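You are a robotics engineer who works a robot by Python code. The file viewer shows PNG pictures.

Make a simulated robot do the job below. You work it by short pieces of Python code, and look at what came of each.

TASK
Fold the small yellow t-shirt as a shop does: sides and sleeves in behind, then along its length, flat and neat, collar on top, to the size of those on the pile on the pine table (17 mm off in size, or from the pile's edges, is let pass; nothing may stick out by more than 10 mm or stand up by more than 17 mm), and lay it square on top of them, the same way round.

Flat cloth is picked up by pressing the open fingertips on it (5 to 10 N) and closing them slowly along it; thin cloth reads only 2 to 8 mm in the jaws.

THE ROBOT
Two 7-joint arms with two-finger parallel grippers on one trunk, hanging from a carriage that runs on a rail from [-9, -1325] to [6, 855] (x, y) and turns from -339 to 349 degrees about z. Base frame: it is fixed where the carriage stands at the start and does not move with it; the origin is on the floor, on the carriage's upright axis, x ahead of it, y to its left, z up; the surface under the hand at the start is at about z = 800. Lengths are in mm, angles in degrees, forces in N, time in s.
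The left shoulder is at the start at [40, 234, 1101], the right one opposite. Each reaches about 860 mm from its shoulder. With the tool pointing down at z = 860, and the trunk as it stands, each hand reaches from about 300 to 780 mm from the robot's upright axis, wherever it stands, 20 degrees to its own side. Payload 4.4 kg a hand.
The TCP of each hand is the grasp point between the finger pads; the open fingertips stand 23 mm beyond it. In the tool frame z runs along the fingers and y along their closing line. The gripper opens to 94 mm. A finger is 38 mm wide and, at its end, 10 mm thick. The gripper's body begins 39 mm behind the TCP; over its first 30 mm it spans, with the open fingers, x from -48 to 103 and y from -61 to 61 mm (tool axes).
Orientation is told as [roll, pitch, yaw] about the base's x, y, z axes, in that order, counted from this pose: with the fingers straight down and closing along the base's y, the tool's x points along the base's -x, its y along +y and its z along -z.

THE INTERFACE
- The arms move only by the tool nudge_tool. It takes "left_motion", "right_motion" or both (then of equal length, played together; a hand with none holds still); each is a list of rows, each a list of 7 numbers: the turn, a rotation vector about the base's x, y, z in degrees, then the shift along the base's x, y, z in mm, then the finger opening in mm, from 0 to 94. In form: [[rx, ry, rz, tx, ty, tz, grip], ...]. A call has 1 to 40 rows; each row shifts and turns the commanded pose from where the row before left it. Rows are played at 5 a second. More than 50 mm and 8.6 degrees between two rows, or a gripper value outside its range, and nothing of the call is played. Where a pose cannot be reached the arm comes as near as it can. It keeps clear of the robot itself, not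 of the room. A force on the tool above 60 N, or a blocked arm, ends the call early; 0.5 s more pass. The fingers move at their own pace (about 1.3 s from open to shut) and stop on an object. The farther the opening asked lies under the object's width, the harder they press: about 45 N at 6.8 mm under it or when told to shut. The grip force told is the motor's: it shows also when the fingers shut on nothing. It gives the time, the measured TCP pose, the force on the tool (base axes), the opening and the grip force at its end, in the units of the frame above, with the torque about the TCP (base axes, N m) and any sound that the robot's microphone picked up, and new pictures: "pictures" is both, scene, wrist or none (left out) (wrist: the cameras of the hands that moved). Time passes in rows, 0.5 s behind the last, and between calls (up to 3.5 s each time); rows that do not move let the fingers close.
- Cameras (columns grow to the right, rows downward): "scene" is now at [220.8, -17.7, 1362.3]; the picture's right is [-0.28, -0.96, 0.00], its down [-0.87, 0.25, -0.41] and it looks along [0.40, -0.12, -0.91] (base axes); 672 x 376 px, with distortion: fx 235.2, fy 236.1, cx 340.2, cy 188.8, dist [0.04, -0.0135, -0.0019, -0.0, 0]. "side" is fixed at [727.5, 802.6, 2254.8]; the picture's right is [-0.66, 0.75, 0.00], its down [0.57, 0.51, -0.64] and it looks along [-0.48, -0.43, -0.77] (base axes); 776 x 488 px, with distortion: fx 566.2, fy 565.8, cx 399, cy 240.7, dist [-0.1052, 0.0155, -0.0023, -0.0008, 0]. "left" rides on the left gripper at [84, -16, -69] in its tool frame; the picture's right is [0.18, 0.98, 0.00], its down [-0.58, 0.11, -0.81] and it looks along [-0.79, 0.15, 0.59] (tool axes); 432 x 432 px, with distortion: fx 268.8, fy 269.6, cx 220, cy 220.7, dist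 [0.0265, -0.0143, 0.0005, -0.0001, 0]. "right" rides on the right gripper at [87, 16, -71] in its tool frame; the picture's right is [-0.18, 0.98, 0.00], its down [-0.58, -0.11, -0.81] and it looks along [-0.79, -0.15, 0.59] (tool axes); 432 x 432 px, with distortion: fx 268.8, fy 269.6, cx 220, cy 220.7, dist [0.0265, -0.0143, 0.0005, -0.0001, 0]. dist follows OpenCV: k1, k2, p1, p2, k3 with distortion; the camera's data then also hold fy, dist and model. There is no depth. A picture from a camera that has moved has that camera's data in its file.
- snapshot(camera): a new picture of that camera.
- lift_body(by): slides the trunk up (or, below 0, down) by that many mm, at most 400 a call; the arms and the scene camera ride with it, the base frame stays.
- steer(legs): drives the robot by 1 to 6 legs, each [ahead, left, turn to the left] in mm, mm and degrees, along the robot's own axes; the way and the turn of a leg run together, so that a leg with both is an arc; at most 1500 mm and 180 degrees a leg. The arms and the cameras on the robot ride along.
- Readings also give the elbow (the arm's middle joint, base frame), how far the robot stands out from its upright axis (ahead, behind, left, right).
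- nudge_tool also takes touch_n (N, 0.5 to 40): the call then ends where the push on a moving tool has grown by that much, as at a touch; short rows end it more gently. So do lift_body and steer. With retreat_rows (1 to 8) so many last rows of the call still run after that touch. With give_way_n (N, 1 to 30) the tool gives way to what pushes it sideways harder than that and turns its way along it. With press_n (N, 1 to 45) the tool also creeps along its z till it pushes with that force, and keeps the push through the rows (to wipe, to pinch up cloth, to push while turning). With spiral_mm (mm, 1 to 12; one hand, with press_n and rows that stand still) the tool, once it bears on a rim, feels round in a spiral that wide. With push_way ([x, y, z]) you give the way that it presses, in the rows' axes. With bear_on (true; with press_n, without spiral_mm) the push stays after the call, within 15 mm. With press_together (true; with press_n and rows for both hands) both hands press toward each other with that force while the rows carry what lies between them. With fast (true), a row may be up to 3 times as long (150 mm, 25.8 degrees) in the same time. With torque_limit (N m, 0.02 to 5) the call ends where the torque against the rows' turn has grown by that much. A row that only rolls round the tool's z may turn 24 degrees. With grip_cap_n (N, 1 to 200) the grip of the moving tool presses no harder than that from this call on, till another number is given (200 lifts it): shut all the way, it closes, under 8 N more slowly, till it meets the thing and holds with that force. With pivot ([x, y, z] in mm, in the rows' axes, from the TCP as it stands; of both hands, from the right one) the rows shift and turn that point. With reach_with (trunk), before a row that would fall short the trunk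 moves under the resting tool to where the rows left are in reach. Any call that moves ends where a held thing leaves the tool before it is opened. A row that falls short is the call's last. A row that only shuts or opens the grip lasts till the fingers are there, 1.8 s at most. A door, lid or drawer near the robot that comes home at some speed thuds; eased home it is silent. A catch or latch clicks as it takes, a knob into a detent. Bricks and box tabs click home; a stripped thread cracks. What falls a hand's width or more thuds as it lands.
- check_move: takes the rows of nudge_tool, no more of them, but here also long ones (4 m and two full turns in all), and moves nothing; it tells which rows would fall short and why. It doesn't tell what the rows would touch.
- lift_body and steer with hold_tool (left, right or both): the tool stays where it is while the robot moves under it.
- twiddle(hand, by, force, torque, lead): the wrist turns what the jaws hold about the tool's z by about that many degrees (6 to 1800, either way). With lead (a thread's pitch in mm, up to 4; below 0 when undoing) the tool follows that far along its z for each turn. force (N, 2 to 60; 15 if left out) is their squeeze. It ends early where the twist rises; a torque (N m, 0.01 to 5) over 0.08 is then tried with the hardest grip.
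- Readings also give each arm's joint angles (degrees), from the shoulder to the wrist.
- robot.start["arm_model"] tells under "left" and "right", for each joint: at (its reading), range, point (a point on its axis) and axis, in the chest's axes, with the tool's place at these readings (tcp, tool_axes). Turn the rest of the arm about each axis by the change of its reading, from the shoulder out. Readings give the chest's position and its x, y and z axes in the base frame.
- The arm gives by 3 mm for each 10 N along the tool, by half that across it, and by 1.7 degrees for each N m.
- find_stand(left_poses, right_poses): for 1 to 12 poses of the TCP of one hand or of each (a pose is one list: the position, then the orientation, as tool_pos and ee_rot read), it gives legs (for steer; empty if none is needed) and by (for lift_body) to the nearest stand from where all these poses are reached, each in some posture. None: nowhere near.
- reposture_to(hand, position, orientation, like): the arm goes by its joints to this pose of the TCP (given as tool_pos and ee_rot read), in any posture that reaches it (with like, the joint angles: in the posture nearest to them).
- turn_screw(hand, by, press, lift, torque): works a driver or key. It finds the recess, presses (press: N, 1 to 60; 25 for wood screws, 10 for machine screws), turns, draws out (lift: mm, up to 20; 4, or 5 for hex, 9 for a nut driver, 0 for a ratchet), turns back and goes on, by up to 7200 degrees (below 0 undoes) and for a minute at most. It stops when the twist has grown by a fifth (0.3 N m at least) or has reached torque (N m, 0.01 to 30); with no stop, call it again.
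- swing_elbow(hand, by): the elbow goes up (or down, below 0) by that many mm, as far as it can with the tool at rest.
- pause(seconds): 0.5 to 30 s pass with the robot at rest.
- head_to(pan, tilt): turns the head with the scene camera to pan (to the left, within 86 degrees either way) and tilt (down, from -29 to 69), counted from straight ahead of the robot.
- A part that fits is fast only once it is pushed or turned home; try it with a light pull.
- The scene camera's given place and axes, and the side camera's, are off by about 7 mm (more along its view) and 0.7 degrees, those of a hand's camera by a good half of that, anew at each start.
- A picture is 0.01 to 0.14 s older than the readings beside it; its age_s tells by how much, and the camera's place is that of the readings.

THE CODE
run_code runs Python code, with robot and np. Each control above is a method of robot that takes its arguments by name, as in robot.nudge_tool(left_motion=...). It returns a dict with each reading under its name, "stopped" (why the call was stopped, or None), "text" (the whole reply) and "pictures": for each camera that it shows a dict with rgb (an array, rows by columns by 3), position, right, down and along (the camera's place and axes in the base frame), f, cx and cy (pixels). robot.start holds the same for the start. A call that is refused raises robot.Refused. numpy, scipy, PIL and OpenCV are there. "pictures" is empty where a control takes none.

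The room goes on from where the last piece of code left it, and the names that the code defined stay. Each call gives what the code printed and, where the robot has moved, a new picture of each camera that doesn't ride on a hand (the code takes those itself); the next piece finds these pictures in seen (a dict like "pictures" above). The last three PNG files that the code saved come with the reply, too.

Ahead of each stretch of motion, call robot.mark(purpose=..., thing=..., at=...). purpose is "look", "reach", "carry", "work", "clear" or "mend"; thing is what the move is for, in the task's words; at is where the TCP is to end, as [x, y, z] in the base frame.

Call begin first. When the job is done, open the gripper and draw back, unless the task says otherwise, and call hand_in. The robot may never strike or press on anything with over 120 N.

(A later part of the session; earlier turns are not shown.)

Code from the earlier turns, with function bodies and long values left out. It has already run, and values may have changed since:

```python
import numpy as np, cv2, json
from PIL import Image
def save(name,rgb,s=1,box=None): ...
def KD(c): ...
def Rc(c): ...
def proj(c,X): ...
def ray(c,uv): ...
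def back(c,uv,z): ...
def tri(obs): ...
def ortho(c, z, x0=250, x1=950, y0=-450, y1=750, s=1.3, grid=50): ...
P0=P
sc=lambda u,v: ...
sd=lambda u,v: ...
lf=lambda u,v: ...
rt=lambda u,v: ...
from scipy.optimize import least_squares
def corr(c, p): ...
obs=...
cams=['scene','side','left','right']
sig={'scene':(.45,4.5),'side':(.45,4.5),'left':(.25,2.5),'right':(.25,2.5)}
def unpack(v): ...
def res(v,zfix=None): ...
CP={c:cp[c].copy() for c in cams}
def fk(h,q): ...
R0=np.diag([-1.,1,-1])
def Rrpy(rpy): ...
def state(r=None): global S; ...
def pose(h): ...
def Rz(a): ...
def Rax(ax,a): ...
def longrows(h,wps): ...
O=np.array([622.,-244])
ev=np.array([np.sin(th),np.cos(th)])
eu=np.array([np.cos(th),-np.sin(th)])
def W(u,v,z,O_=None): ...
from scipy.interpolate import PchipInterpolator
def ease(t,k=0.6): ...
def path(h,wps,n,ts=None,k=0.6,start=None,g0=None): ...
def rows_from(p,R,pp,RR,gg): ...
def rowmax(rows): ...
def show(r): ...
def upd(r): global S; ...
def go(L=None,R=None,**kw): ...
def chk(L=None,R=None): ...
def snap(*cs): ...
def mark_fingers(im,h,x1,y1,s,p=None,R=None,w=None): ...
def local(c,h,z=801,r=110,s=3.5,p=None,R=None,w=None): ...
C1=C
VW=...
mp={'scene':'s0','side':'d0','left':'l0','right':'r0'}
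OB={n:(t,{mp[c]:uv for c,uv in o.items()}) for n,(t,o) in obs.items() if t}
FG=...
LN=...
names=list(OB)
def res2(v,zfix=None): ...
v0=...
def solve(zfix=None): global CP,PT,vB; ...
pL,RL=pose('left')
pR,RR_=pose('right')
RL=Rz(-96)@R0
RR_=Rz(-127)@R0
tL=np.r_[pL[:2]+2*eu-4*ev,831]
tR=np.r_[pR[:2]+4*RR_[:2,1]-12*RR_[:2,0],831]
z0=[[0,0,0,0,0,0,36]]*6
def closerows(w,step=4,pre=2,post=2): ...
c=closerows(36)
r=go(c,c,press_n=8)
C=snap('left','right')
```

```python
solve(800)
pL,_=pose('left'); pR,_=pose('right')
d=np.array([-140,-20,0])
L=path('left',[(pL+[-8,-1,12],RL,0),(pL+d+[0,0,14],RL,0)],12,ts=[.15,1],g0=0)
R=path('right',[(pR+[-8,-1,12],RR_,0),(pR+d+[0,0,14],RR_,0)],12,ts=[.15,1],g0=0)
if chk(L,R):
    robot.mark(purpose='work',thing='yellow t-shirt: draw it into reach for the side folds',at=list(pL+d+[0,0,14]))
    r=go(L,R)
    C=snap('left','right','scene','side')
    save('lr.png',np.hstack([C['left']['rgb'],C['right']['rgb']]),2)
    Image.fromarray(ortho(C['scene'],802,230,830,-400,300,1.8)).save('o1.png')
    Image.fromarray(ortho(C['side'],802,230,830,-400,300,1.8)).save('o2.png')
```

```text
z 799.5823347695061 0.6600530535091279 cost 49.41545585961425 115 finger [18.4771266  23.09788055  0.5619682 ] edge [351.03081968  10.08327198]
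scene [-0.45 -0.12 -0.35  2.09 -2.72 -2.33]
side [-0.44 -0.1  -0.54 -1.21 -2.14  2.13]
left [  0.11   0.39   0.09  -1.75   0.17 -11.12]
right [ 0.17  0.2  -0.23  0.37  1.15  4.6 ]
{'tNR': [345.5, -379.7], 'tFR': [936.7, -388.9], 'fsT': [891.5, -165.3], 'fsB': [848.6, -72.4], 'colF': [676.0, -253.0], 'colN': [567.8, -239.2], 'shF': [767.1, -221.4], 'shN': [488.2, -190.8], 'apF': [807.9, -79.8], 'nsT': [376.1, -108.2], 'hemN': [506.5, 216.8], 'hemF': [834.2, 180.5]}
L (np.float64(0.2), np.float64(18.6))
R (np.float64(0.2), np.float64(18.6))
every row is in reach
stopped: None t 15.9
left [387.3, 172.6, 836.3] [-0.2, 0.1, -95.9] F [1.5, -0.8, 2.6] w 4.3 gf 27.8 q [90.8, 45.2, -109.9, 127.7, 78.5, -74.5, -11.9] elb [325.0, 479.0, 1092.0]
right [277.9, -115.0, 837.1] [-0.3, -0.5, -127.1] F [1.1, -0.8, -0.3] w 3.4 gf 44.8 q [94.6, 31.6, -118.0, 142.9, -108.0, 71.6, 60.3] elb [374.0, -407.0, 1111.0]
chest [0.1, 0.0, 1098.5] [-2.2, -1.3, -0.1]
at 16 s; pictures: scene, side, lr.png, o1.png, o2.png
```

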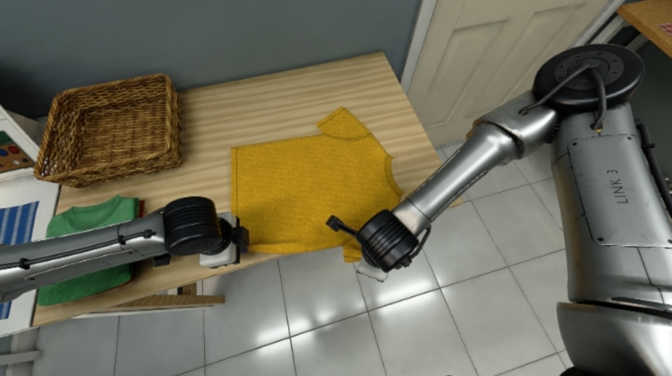

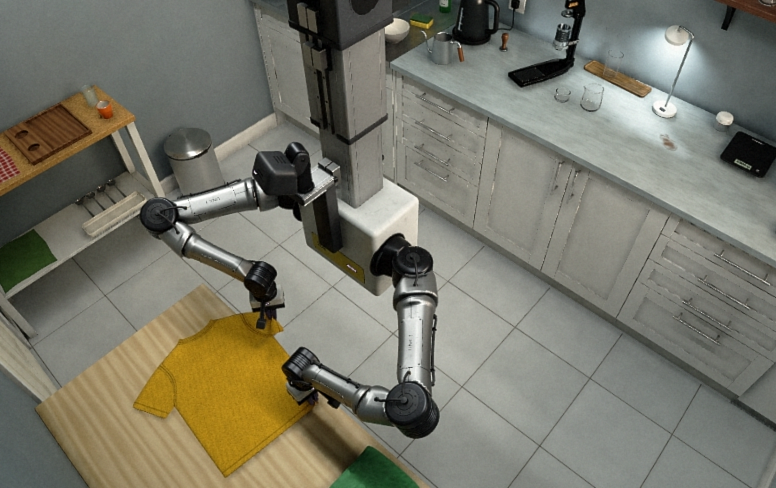

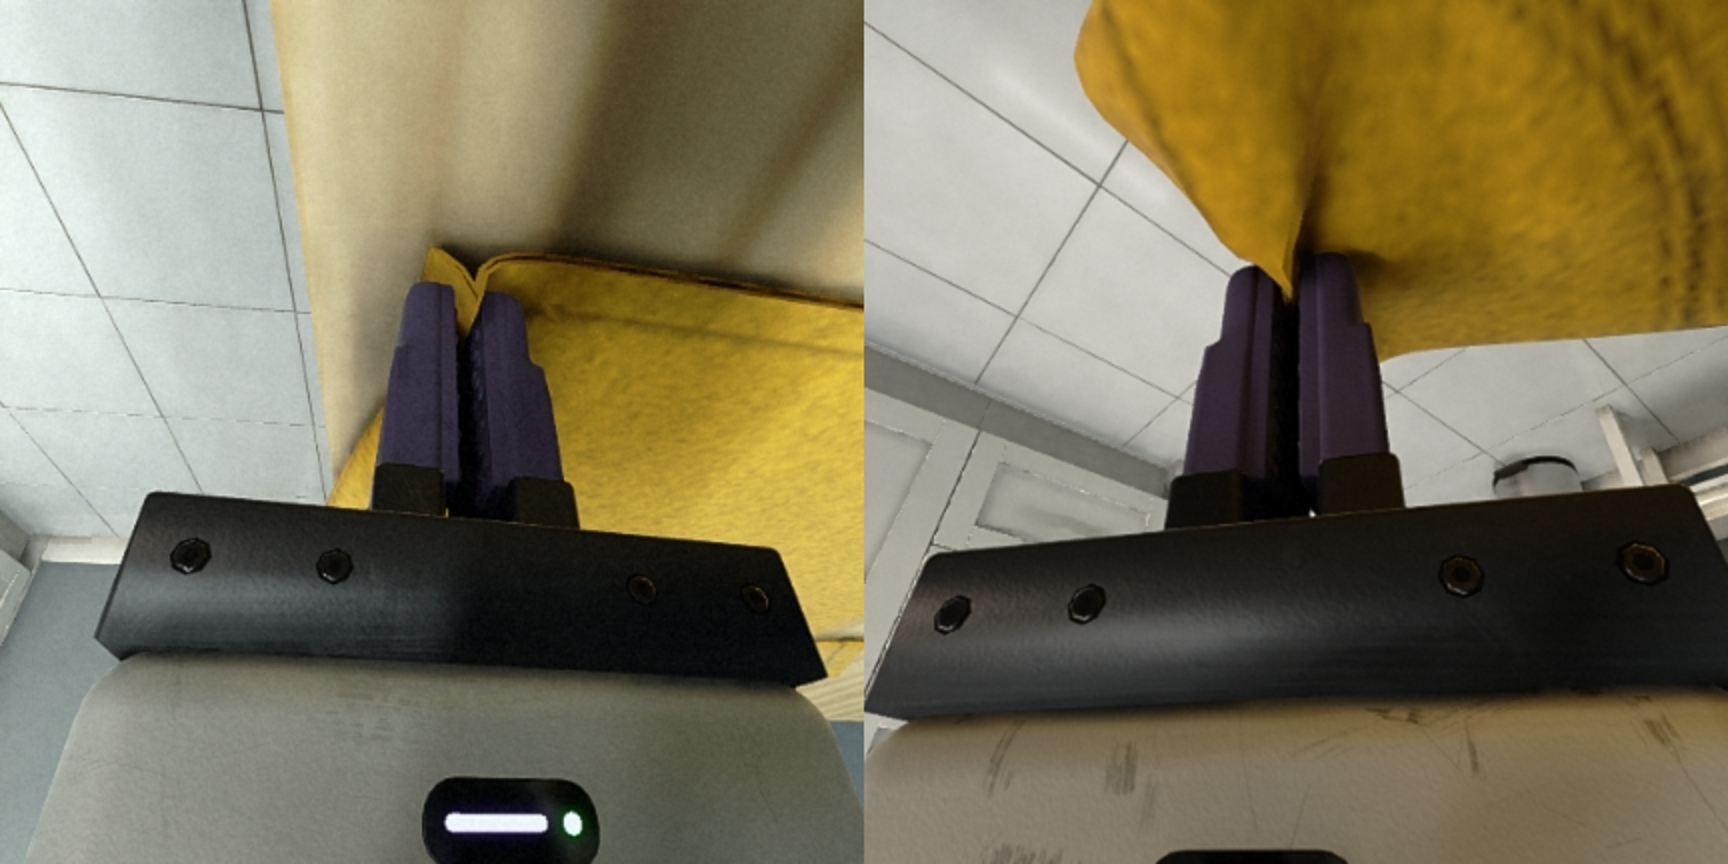

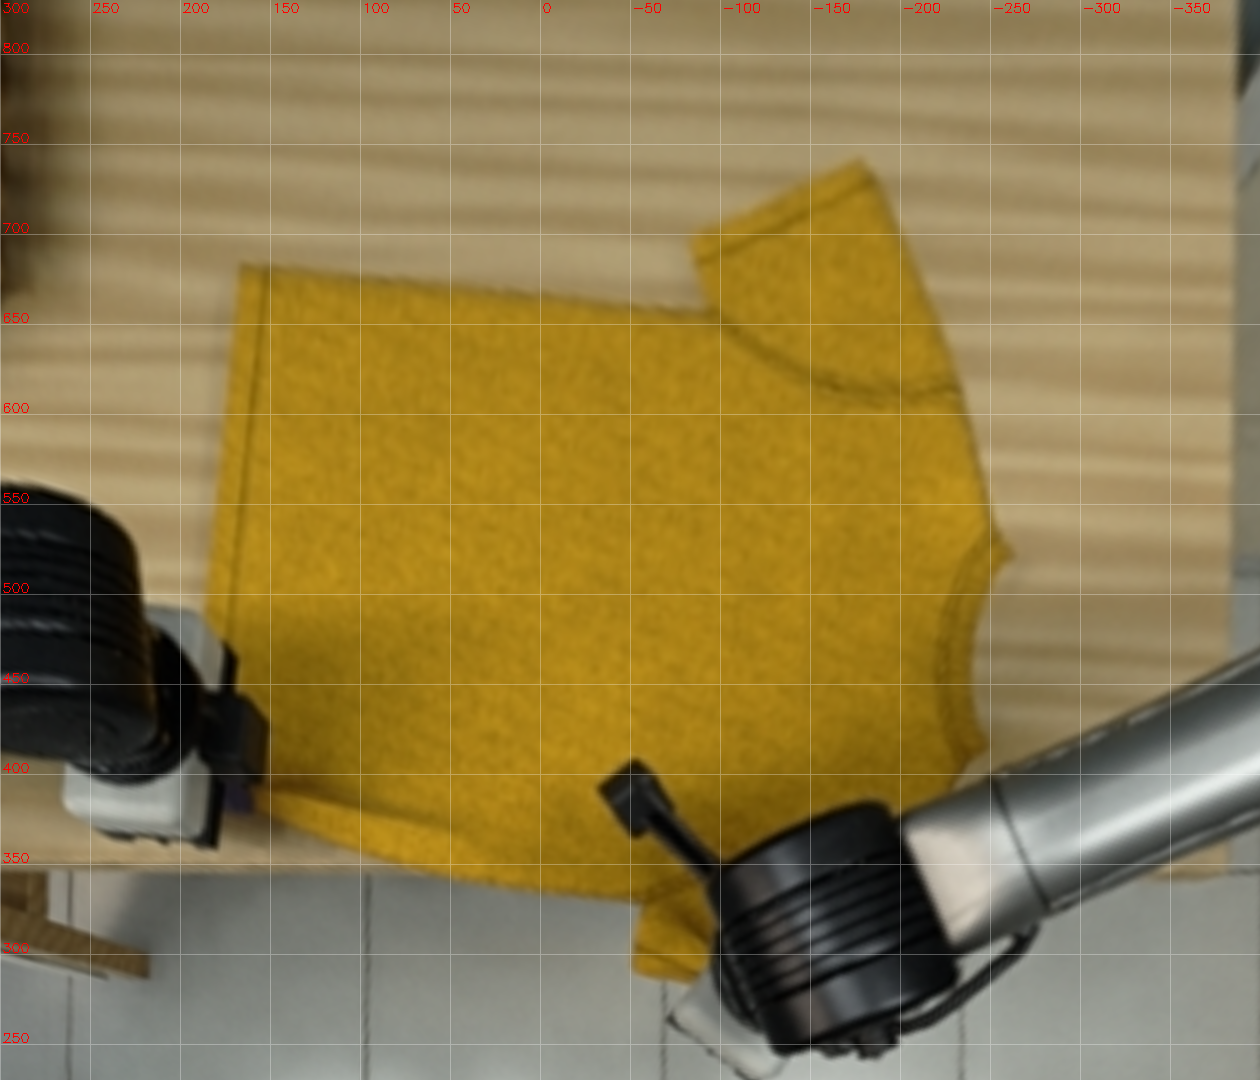

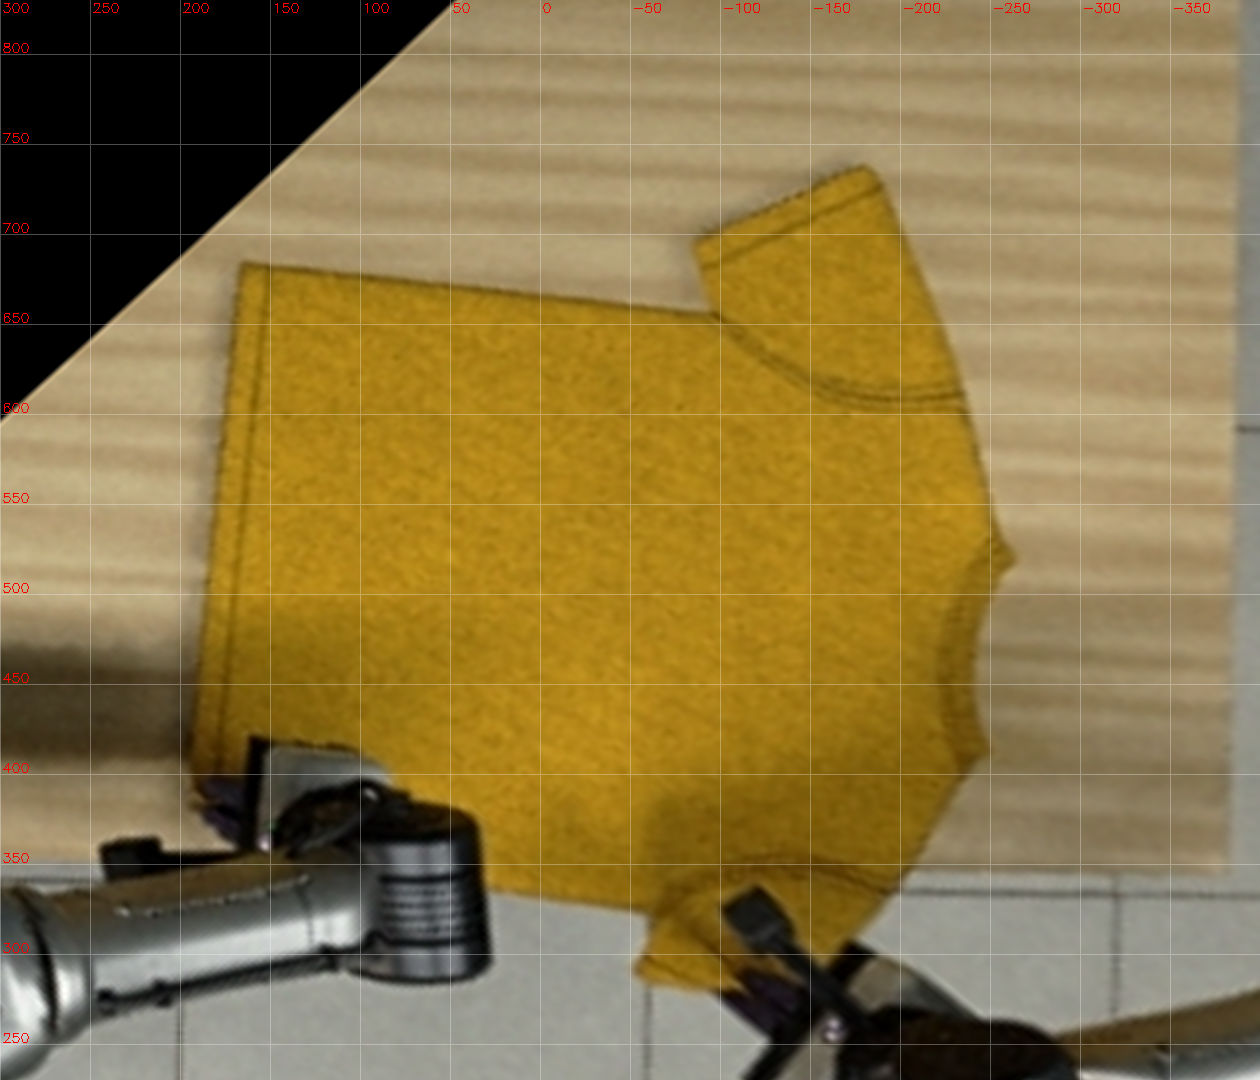

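```python
def setframe(o,a):
    global O,ev,eu,TH
    O=np.array(o,float);TH=a;t=np.radians(a);ev=np.array([np.sin(t),np.cos(t)]);eu=np.array([np.cos(t),-np.sin(t)])
setframe((467,-256.5),6.8)
def UV(p): d=np.asarray(p)[:2]-O; return np.array([d@eu,d@ev])
def Rt(yaw,a): return Rz(yaw)@R0@Rax([1,0,0],a)
def tip(h): p,R=pose(h); return p+23*R[:,2]
def arc(h,end,peak,yaw0,yaw1,tilt1,n,g=0,tilt0=0,pw=0.85,k=0.5,tstart=0.25):
    p,R=pose(h); t0=tip(h); t=ease(np.arange(1,n+1)/n,k)
    s=0.5*t+0.5*(0.5-0.5*np.cos(np.pi*t))
    xy=t0[:2]+s[:,None]*(np.array(end[:2])-t0[:2])
    zb=t0[2]+s*(end[2]-t0[2]); z=zb+(peak-(t0[2]+end[2])/2)*np.sin(np.pi*t).clip(0)**pw
    tt=np.clip((t-tstart)/(1-tstart),0,1)
    RR=[Rt(yaw0+(yaw1-yaw0)*a,tilt0+(tilt1-tilt0)*b) for a,b in zip(s,tt)]
    pp=[np.r_[a,b]-23*Q[:,2] for a,b,Q in zip(xy,z,RR)]
    return rows_from(p,R,pp,RR,[g]*n),np.c_[xy,z]
def shirtview(c,z=804,s=2.2,u0=-200,u1=280,v0=-40,v1=490,lines=(-93,93)):
    H=int((u1-u0)*s);Wd=int((v1-v0)*s)
    U,V=np.meshgrid(u1-np.arange(H)/s,v1-np.arange(Wd)/s,indexing='ij')
    X=np.c_[O+U.reshape(-1,1)*eu+V.reshape(-1,1)*ev,np.full(U.size,z)]
    uv=proj(c,X).astype(np.float32)
    im=cv2.remap(c['rgb'],uv[:,0].reshape(H,Wd),uv[:,1].reshape(H,Wd),cv2.INTER_CUBIC); ov=im.copy()
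    for u in range(-300,301,50):
        r=int(round((u1-u)*s)); cv2.line(ov,(0,r),(Wd,r),(255,255,255),1)
        for q in(im,ov): cv2.putText(q,str(u),(2,r-2),0,0.45,(255,0,0),1)
    for v in range(-100,601,50):
        r=int(round((v1-v)*s)); cv2.line(ov,(r,0),(r,H),(255,255,255),1)
        for q in(im,ov): cv2.putText(q,str(v),(r+2,12),0,0.45,(255,0,0),1)
    for u in lines:
        r=int(round((u1-u)*s)); cv2.line(ov,(0,r),(Wd,r),(0,0,255),2)
    return cv2.addWeighted(im,0.72,ov,0.28,0)
print(UV(tip('left')),UV(tip('right')))
L,tl=arc('left',W(-68,416.7,814),836,-96,-96.8,40,22)
R,tr=arc('right',W(11,118.2,815),902,-127,-66.6,40,22)
print(np.round([np.r_[UV(a),a[2],UV(b),b[2],np.linalg.norm(a-b)] for a,b in zip(tl,tr)]))
if chk(L,R):
    robot.mark(purpose='work',thing='yellow t-shirt: fold the near side and sleeve in',at=list(pose('right')[0]+np.array(R)[:,3:6].sum(0)))
    r=go(L,R)
    C=snap('left','right','scene','side')
    save('lr.png',np.hstack([C['left']['rgb'],C['right']['rgb']]),2)
    Image.fromarray(shirtview(C['scene'])).save('o1.png')
    Image.fromarray(shirtview(C['side'])).save('o2.png')
```

```text
[-130.0273994   416.68357955] [-204.72917789  118.0018978 ]
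[[-129.  417.  816. -202.  118.  824.  307.]
 [-128.  417.  818. -198.  118.  834.  307.]
 [-127.  417.  821. -193.  118.  844.  307.]
 [-125.  417.  824. -186.  118.  854.  306.]
 [-122.  417.  826. -178.  118.  865.  306.]
 [-119.  417.  829. -168.  118.  874.  306.]
 [-116.  417.  831. -156.  118.  883.  306.]
 [-112.  417.  833. -143.  118.  891.  306.]
 [-108.  417.  835. -129.  118.  897.  306.]
 [-104.  417.  836. -113.  118.  901.  306.]
 [ -99.  417.  836.  -97.  118.  902.  306.]
 [ -94.  417.  836.  -81.  118.  901.  306.]
 [ -90.  417.  835.  -65.  118.  897.  306.]
 [ -86.  417.  833.  -51.  118.  891.  306.]
 [ -82.  417.  832.  -37.  118.  884.  306.]
 [ -79.  417.  829.  -26.  118.  875.  307.]
 [ -76.  417.  827.  -16.  118.  865.  307.]
 [ -73.  417.  824.   -8.  118.  855.  307.]
 [ -71.  417.  822.   -1.  118.  845.  308.]
 [ -70.  417.  819.    4.  118.  835.  308.]
 [ -69.  417.  817.    8.  118.  825.  308.]
 [ -68.  417.  814.   11.  118.  815.  309.]]
L (np.float64(3.1), np.float64(5.9))
R (np.float64(5.5), np.float64(17.4))
every row is in reach
stopped: None t 20.8
left [463.4, 162.9, 831.2] [-40.1, -0.1, -96.6] F [0.0, 0.4, 0.4] w 4.0 gf 26.7 q [84.4, 29.7, -106.6, 86.2, 116.7, -97.0, -42.2] elb [378.0, 394.0, 1066.0]
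right [505.7, -134.7, 832.9] [-39.9, 0.4, -66.9] F [-0.6, 2.2, -0.9] w 3.4 gf 44.9 q [87.5, 18.3, -112.0, 73.8, -65.2, 101.8, -60.1] elb [404.0, -324.0, 1080.0]
chest [0.0, 0.0, 1108.0] [-2.2, -1.3, -0.1]
at 21 s; pictures: scene, side, lr.png, o1.png, o2.png
```

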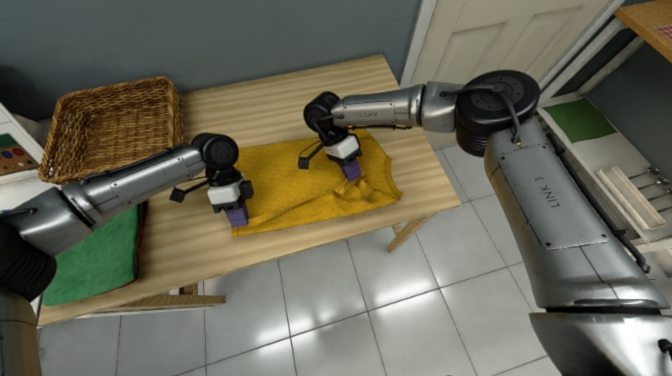

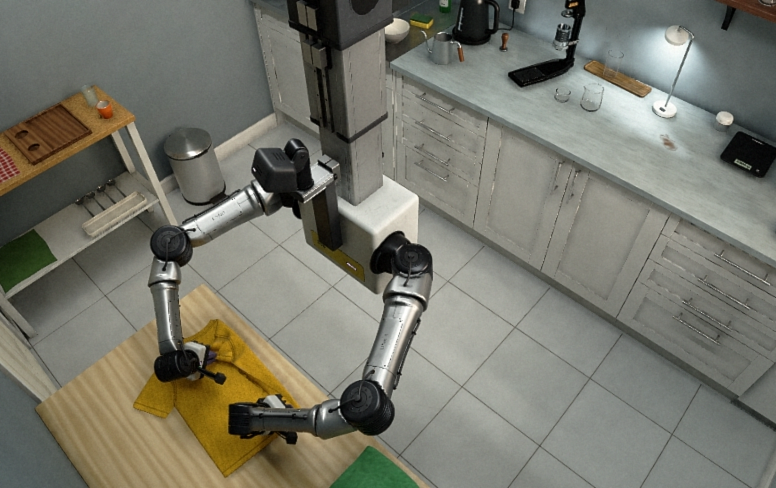

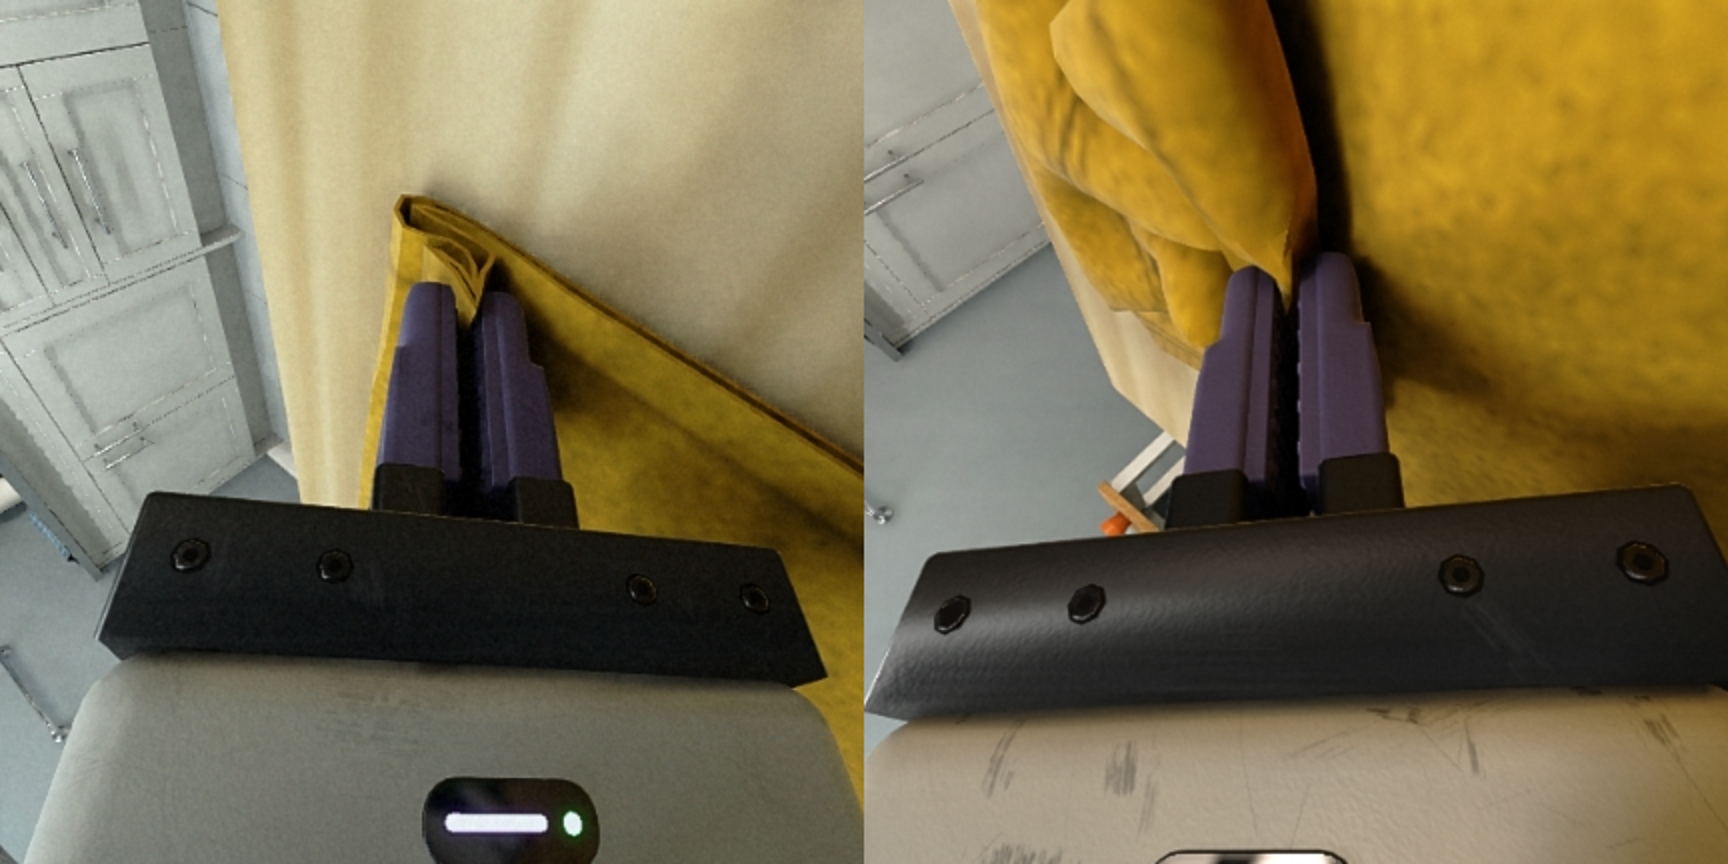

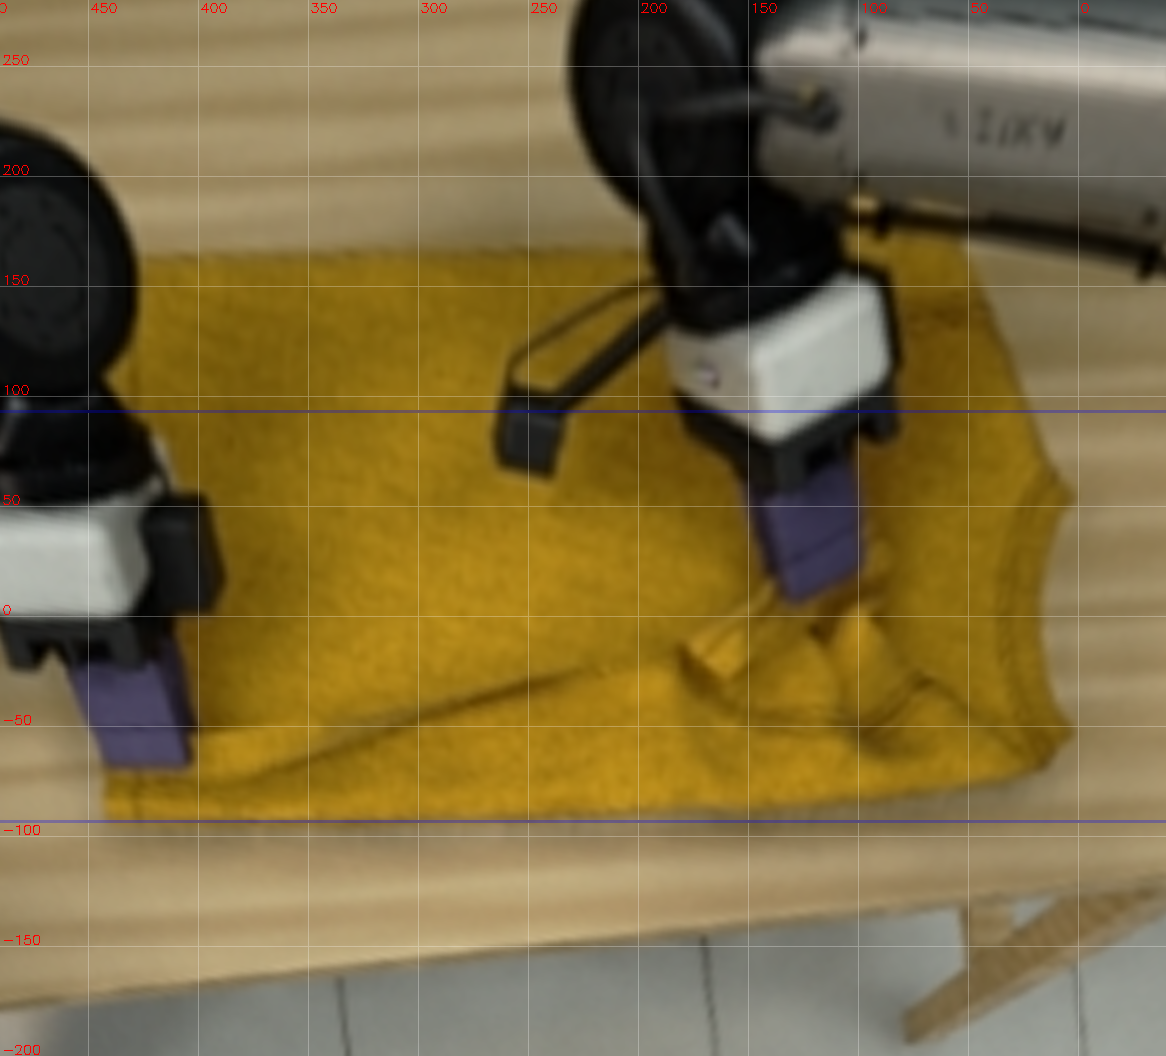

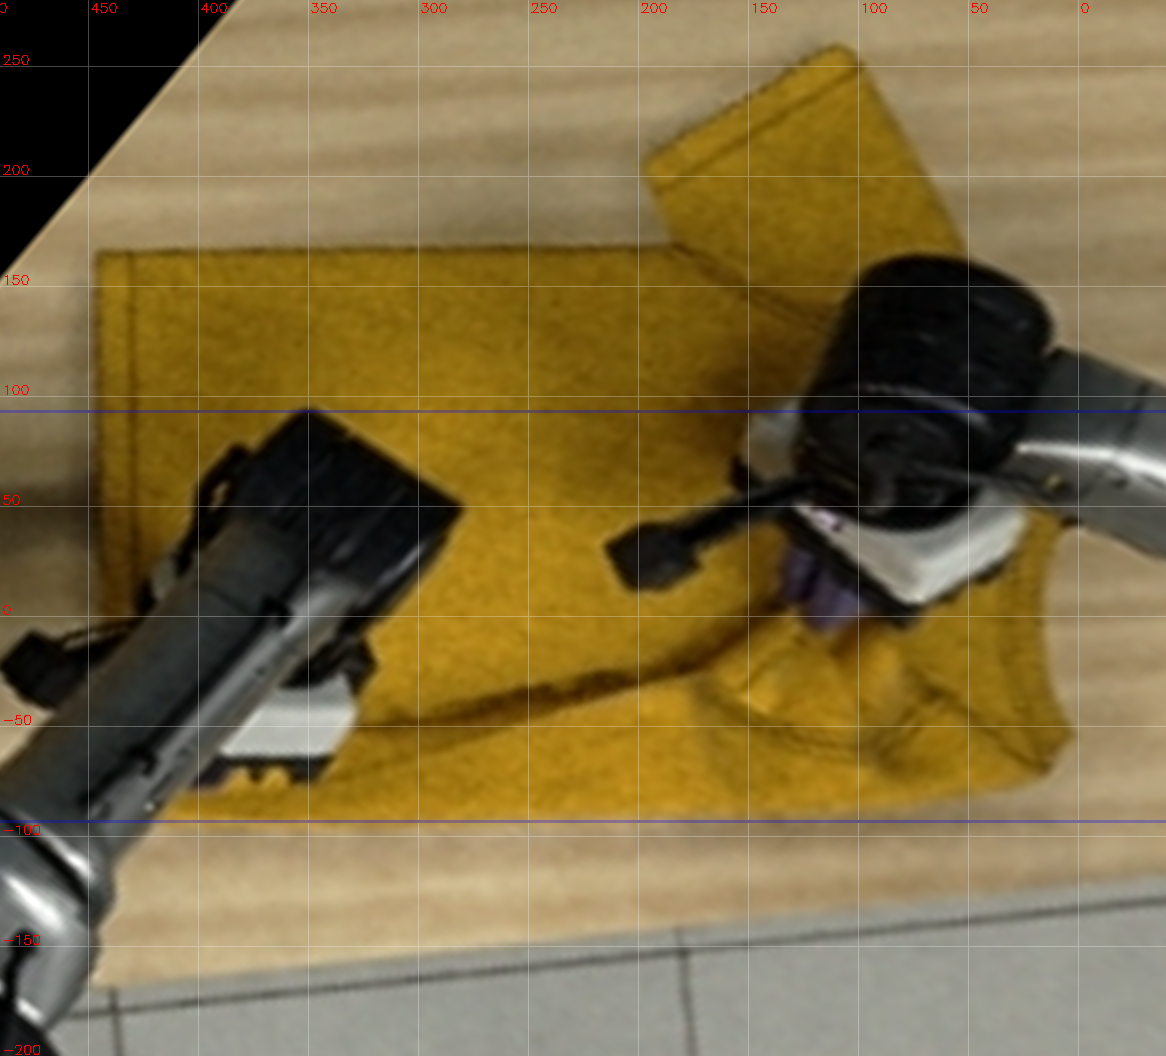

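```python
def yawtilt(R):
    x=R[:,0]; yaw=np.degrees(np.arctan2(-x[1],-x[0])); Q=(Rz(yaw)@R0).T@R
    return yaw,np.degrees(np.arctan2(Q[2,1],Q[1,1]))
def keys(h,K,n,ts=None,k=0.5,g0=0,frame=True):
    # K rows: u,v,z (fingertip), yaw, tilt, grip
    p,R=pose(h); t0=tip(h); y0,a0=yawtilt(R); K=np.array(K,float)
    y0+=360*round((K[0,3]-y0)/360)
    A=np.vstack([np.r_[UV(t0) if frame else t0[:2],t0[2],y0,a0,g0],K])
    ts=np.linspace(0,1,len(A)) if ts is None else np.r_[0,ts]/ts[-1]
    t=np.clip(ease(np.arange(1,n+1)/n,k),0,1)
    B=PchipInterpolator(ts,A)(t) if len(A)>2 else A[0]+t[:,None]*(A[1]-A[0])
    RR=[Rt(b[3],b[4]) for b in B]
    pp=[(W(*b[:3]) if frame else b[:3])-23*Q[:,2] for b,Q in zip(B,RR)]
    return rows_from(p,R,pp,RR,B[:,5])
def endp(h,rows): return [float(a) for a in pose(h)[0]+np.array(rows)[:,3:6].sum(0)]
def look(z=804,**kw):
    global C
    C=snap('left','right','scene','side')
    save('lr.png',np.hstack([C['left']['rgb'],C['right']['rgb']]),1.8)
    Image.fromarray(shirtview(C['scene'],z,**kw)).save('o1.png')
    Image.fromarray(shirtview(C['side'],z,**kw)).save('o2.png')
L=keys('left',[(-76,416.7,826,-96.8,30,0),(-93,416.7,833,-96.8,15,0),(-108,416.7,828,-96.8,5,0),(-118,416.7,821,-96.8,0,0)],16)
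R=keys('right',[(-30,118,860,-76,30,0),(-95,118,885,-95,15,0),(-150,118,857,-112,5,0),(-182,118,830,-120,0,0)],16)
if chk(L,R):
    robot.mark(purpose='mend',thing='yellow t-shirt: roll the near flap back to redo the shoulder',at=endp('right',R))
    r=go(L,R); look()
```

```text
L (np.float64(5.1), np.float64(8.4))
R (np.float64(8.3), np.float64(25.4))
every row is in reach
stopped: None t 28.4
left [399.7, 171.3, 844.1] [0.0, 0.1, -96.8] F [-1.3, -0.4, 0.2] w 3.7 gf 45.0 q [91.2, 44.8, -108.8, 125.8, 79.9, -75.0, -14.5] elb [327.0, 477.0, 1096.0]
right [300.7, -117.4, 852.7] [-0.3, -0.4, -119.9] F [2.5, 1.2, 1.9] w 3.4 gf 45.2 q [97.4, 33.2, -116.7, 140.4, -103.3, 71.0, 47.8] elb [368.0, -416.0, 1128.0]
chest [0.1, 0.1, 1099.8] [-2.2, -1.3, -0.1]
at 28 s; pictures: scene, side, lr.png, o1.png, o2.png
```

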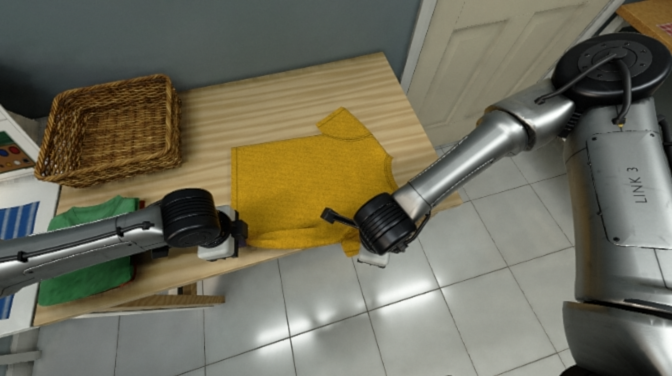

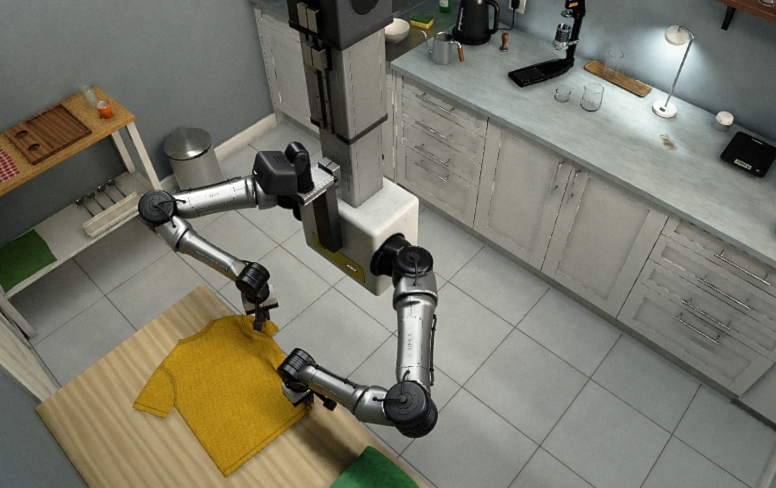

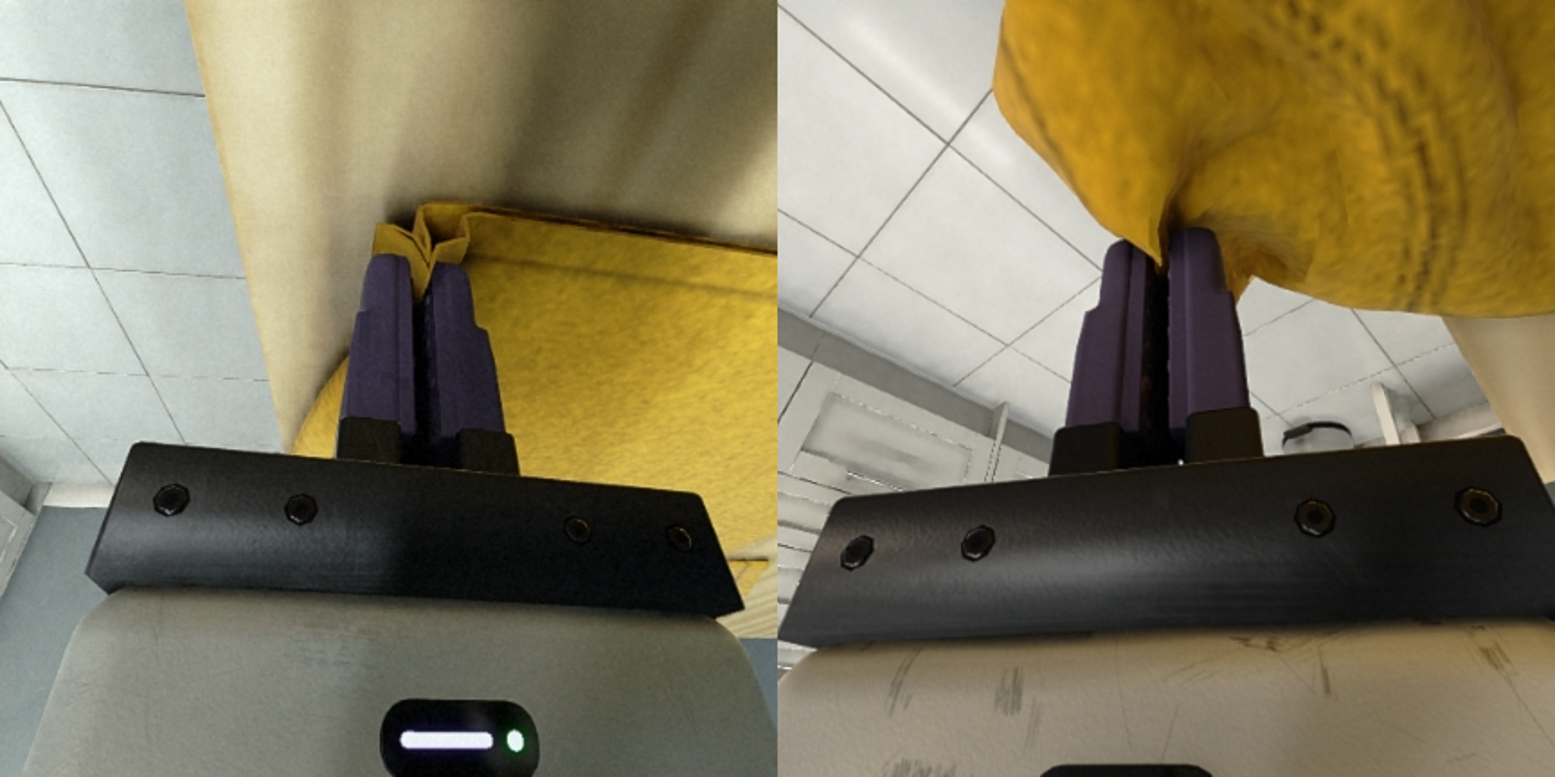

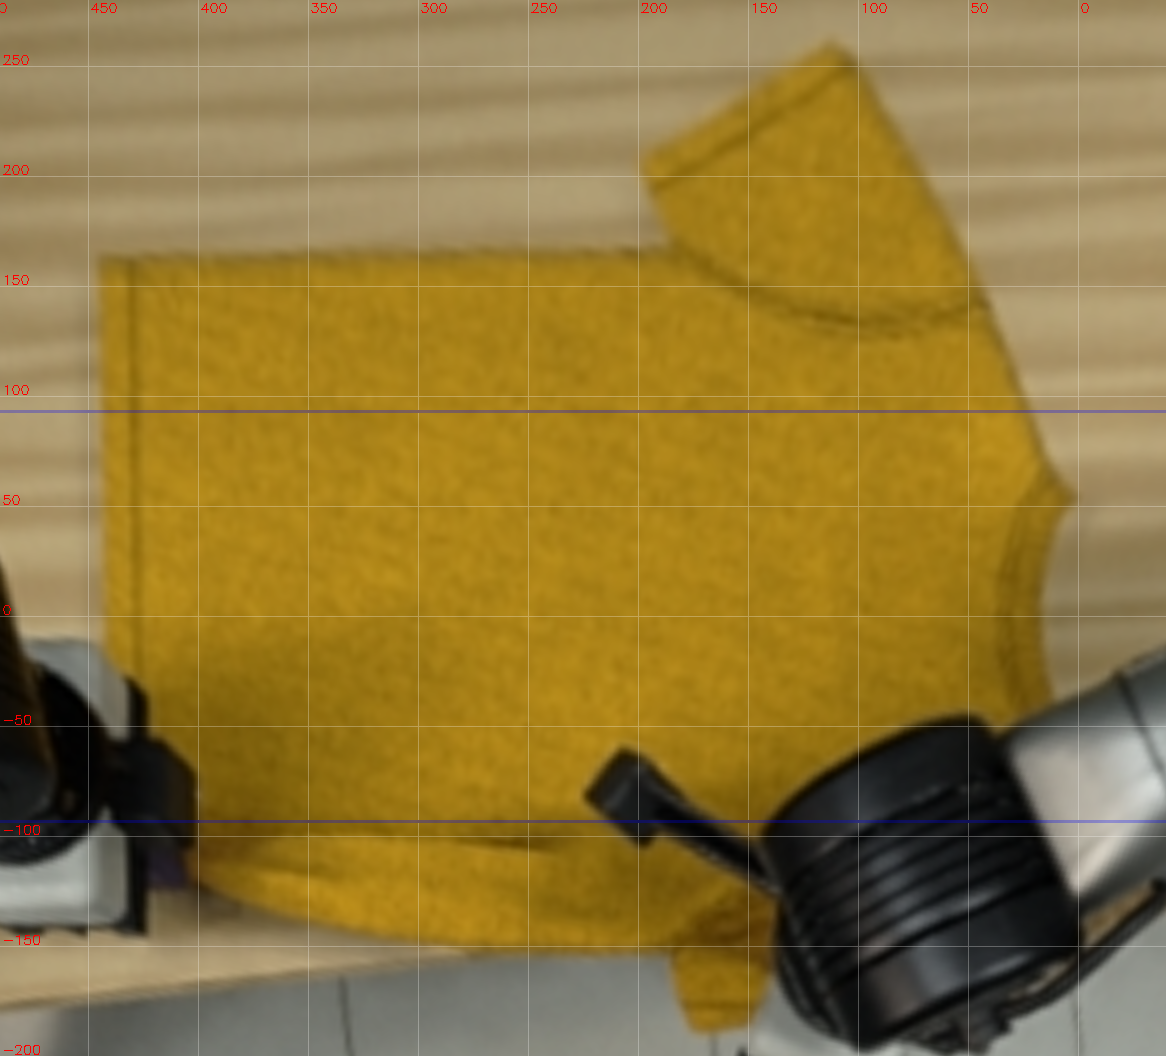

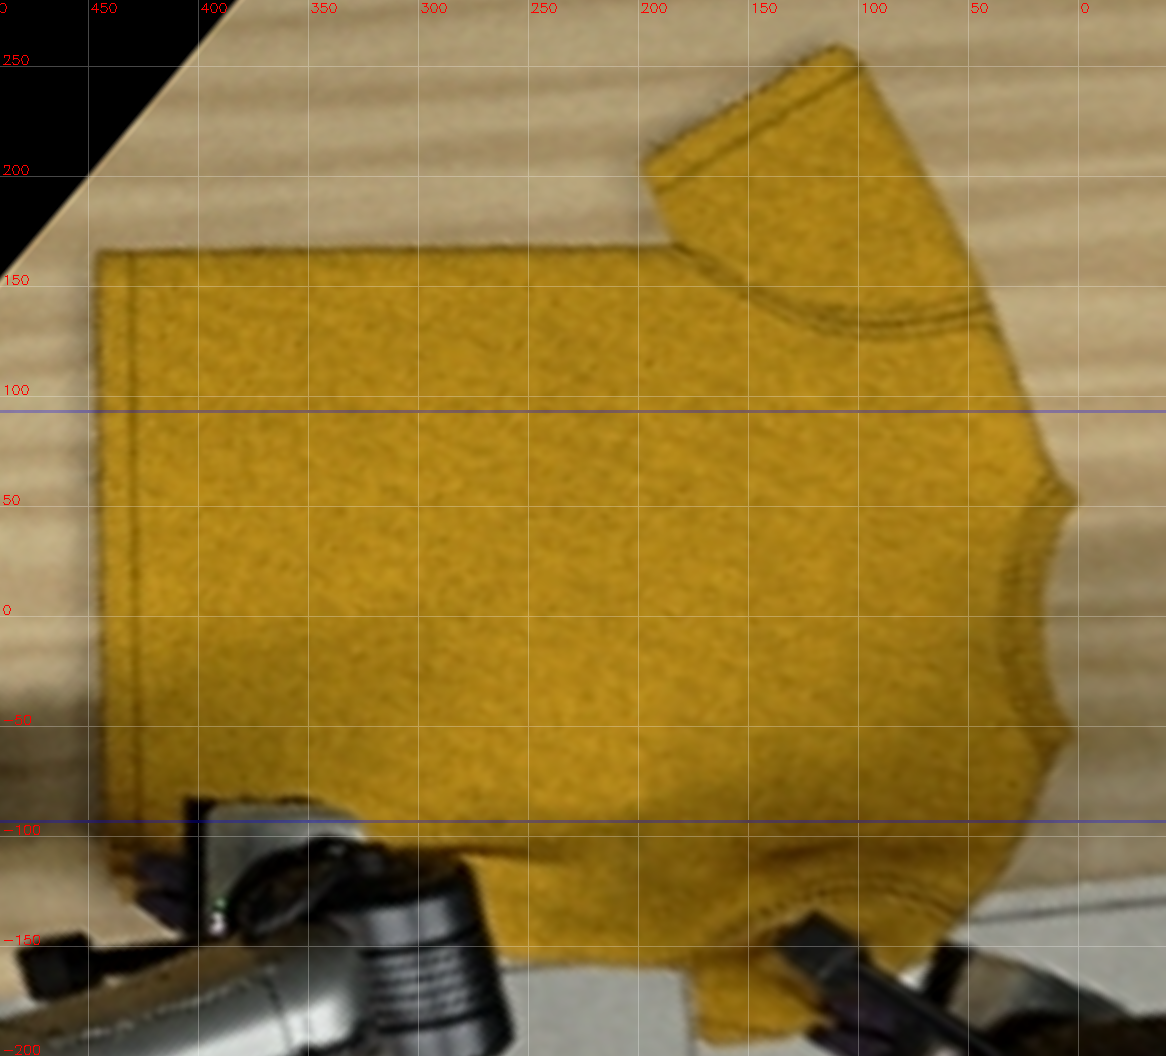

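```python
L=keys('left',[(-108,416.7,826,-96.8,5,0),(-95,416.7,829,-96.8,15,0),(-84,416.7,825,-96.8,27,0),(-75,416.7,820,-96.8,36,0),(-68,416.7,813,-96.8,40,0)],20,ts=[.22,.47,.69,.85,1])
R=keys('right',[(-140,118,850,-109,5,0),(-93,118,855,-96,15,0),(-50,118,845,-83,27,0),(-20,118,831,-74,36,0),(8,118,815,-67,40,0)],20,ts=[.22,.47,.69,.85,1])
if chk(L,R):
    robot.mark(purpose='work',thing='yellow t-shirt: fold the near side and sleeve in',at=endp('right',R))
    r=go(L,R); look()
```

```text
L (np.float64(3.6), np.float64(5.0))
R (np.float64(5.2), np.float64(14.3))
every row is in reach
stopped: None t 33.0
left [462.6, 164.0, 830.6] [-40.0, 0.2, -96.7] F [-0.9, -0.5, 1.5] w 3.4 gf 45.1 q [85.6, 29.8, -107.4, 86.9, 117.4, -96.9, -42.0] elb [378.0, 395.0, 1066.0]
right [502.2, -134.2, 832.8] [-39.9, 0.0, -67.3] F [-0.5, 1.3, -2.1] w 3.4 gf 45.7 q [88.9, 18.5, -113.3, 75.3, -63.8, 101.1, -59.0] elb [404.0, -326.0, 1082.0]
chest [-0.0, 0.1, 1101.5] [-2.2, -1.3, -0.1]
at 33 s; pictures: scene, side, lr.png, o1.png, o2.png
```

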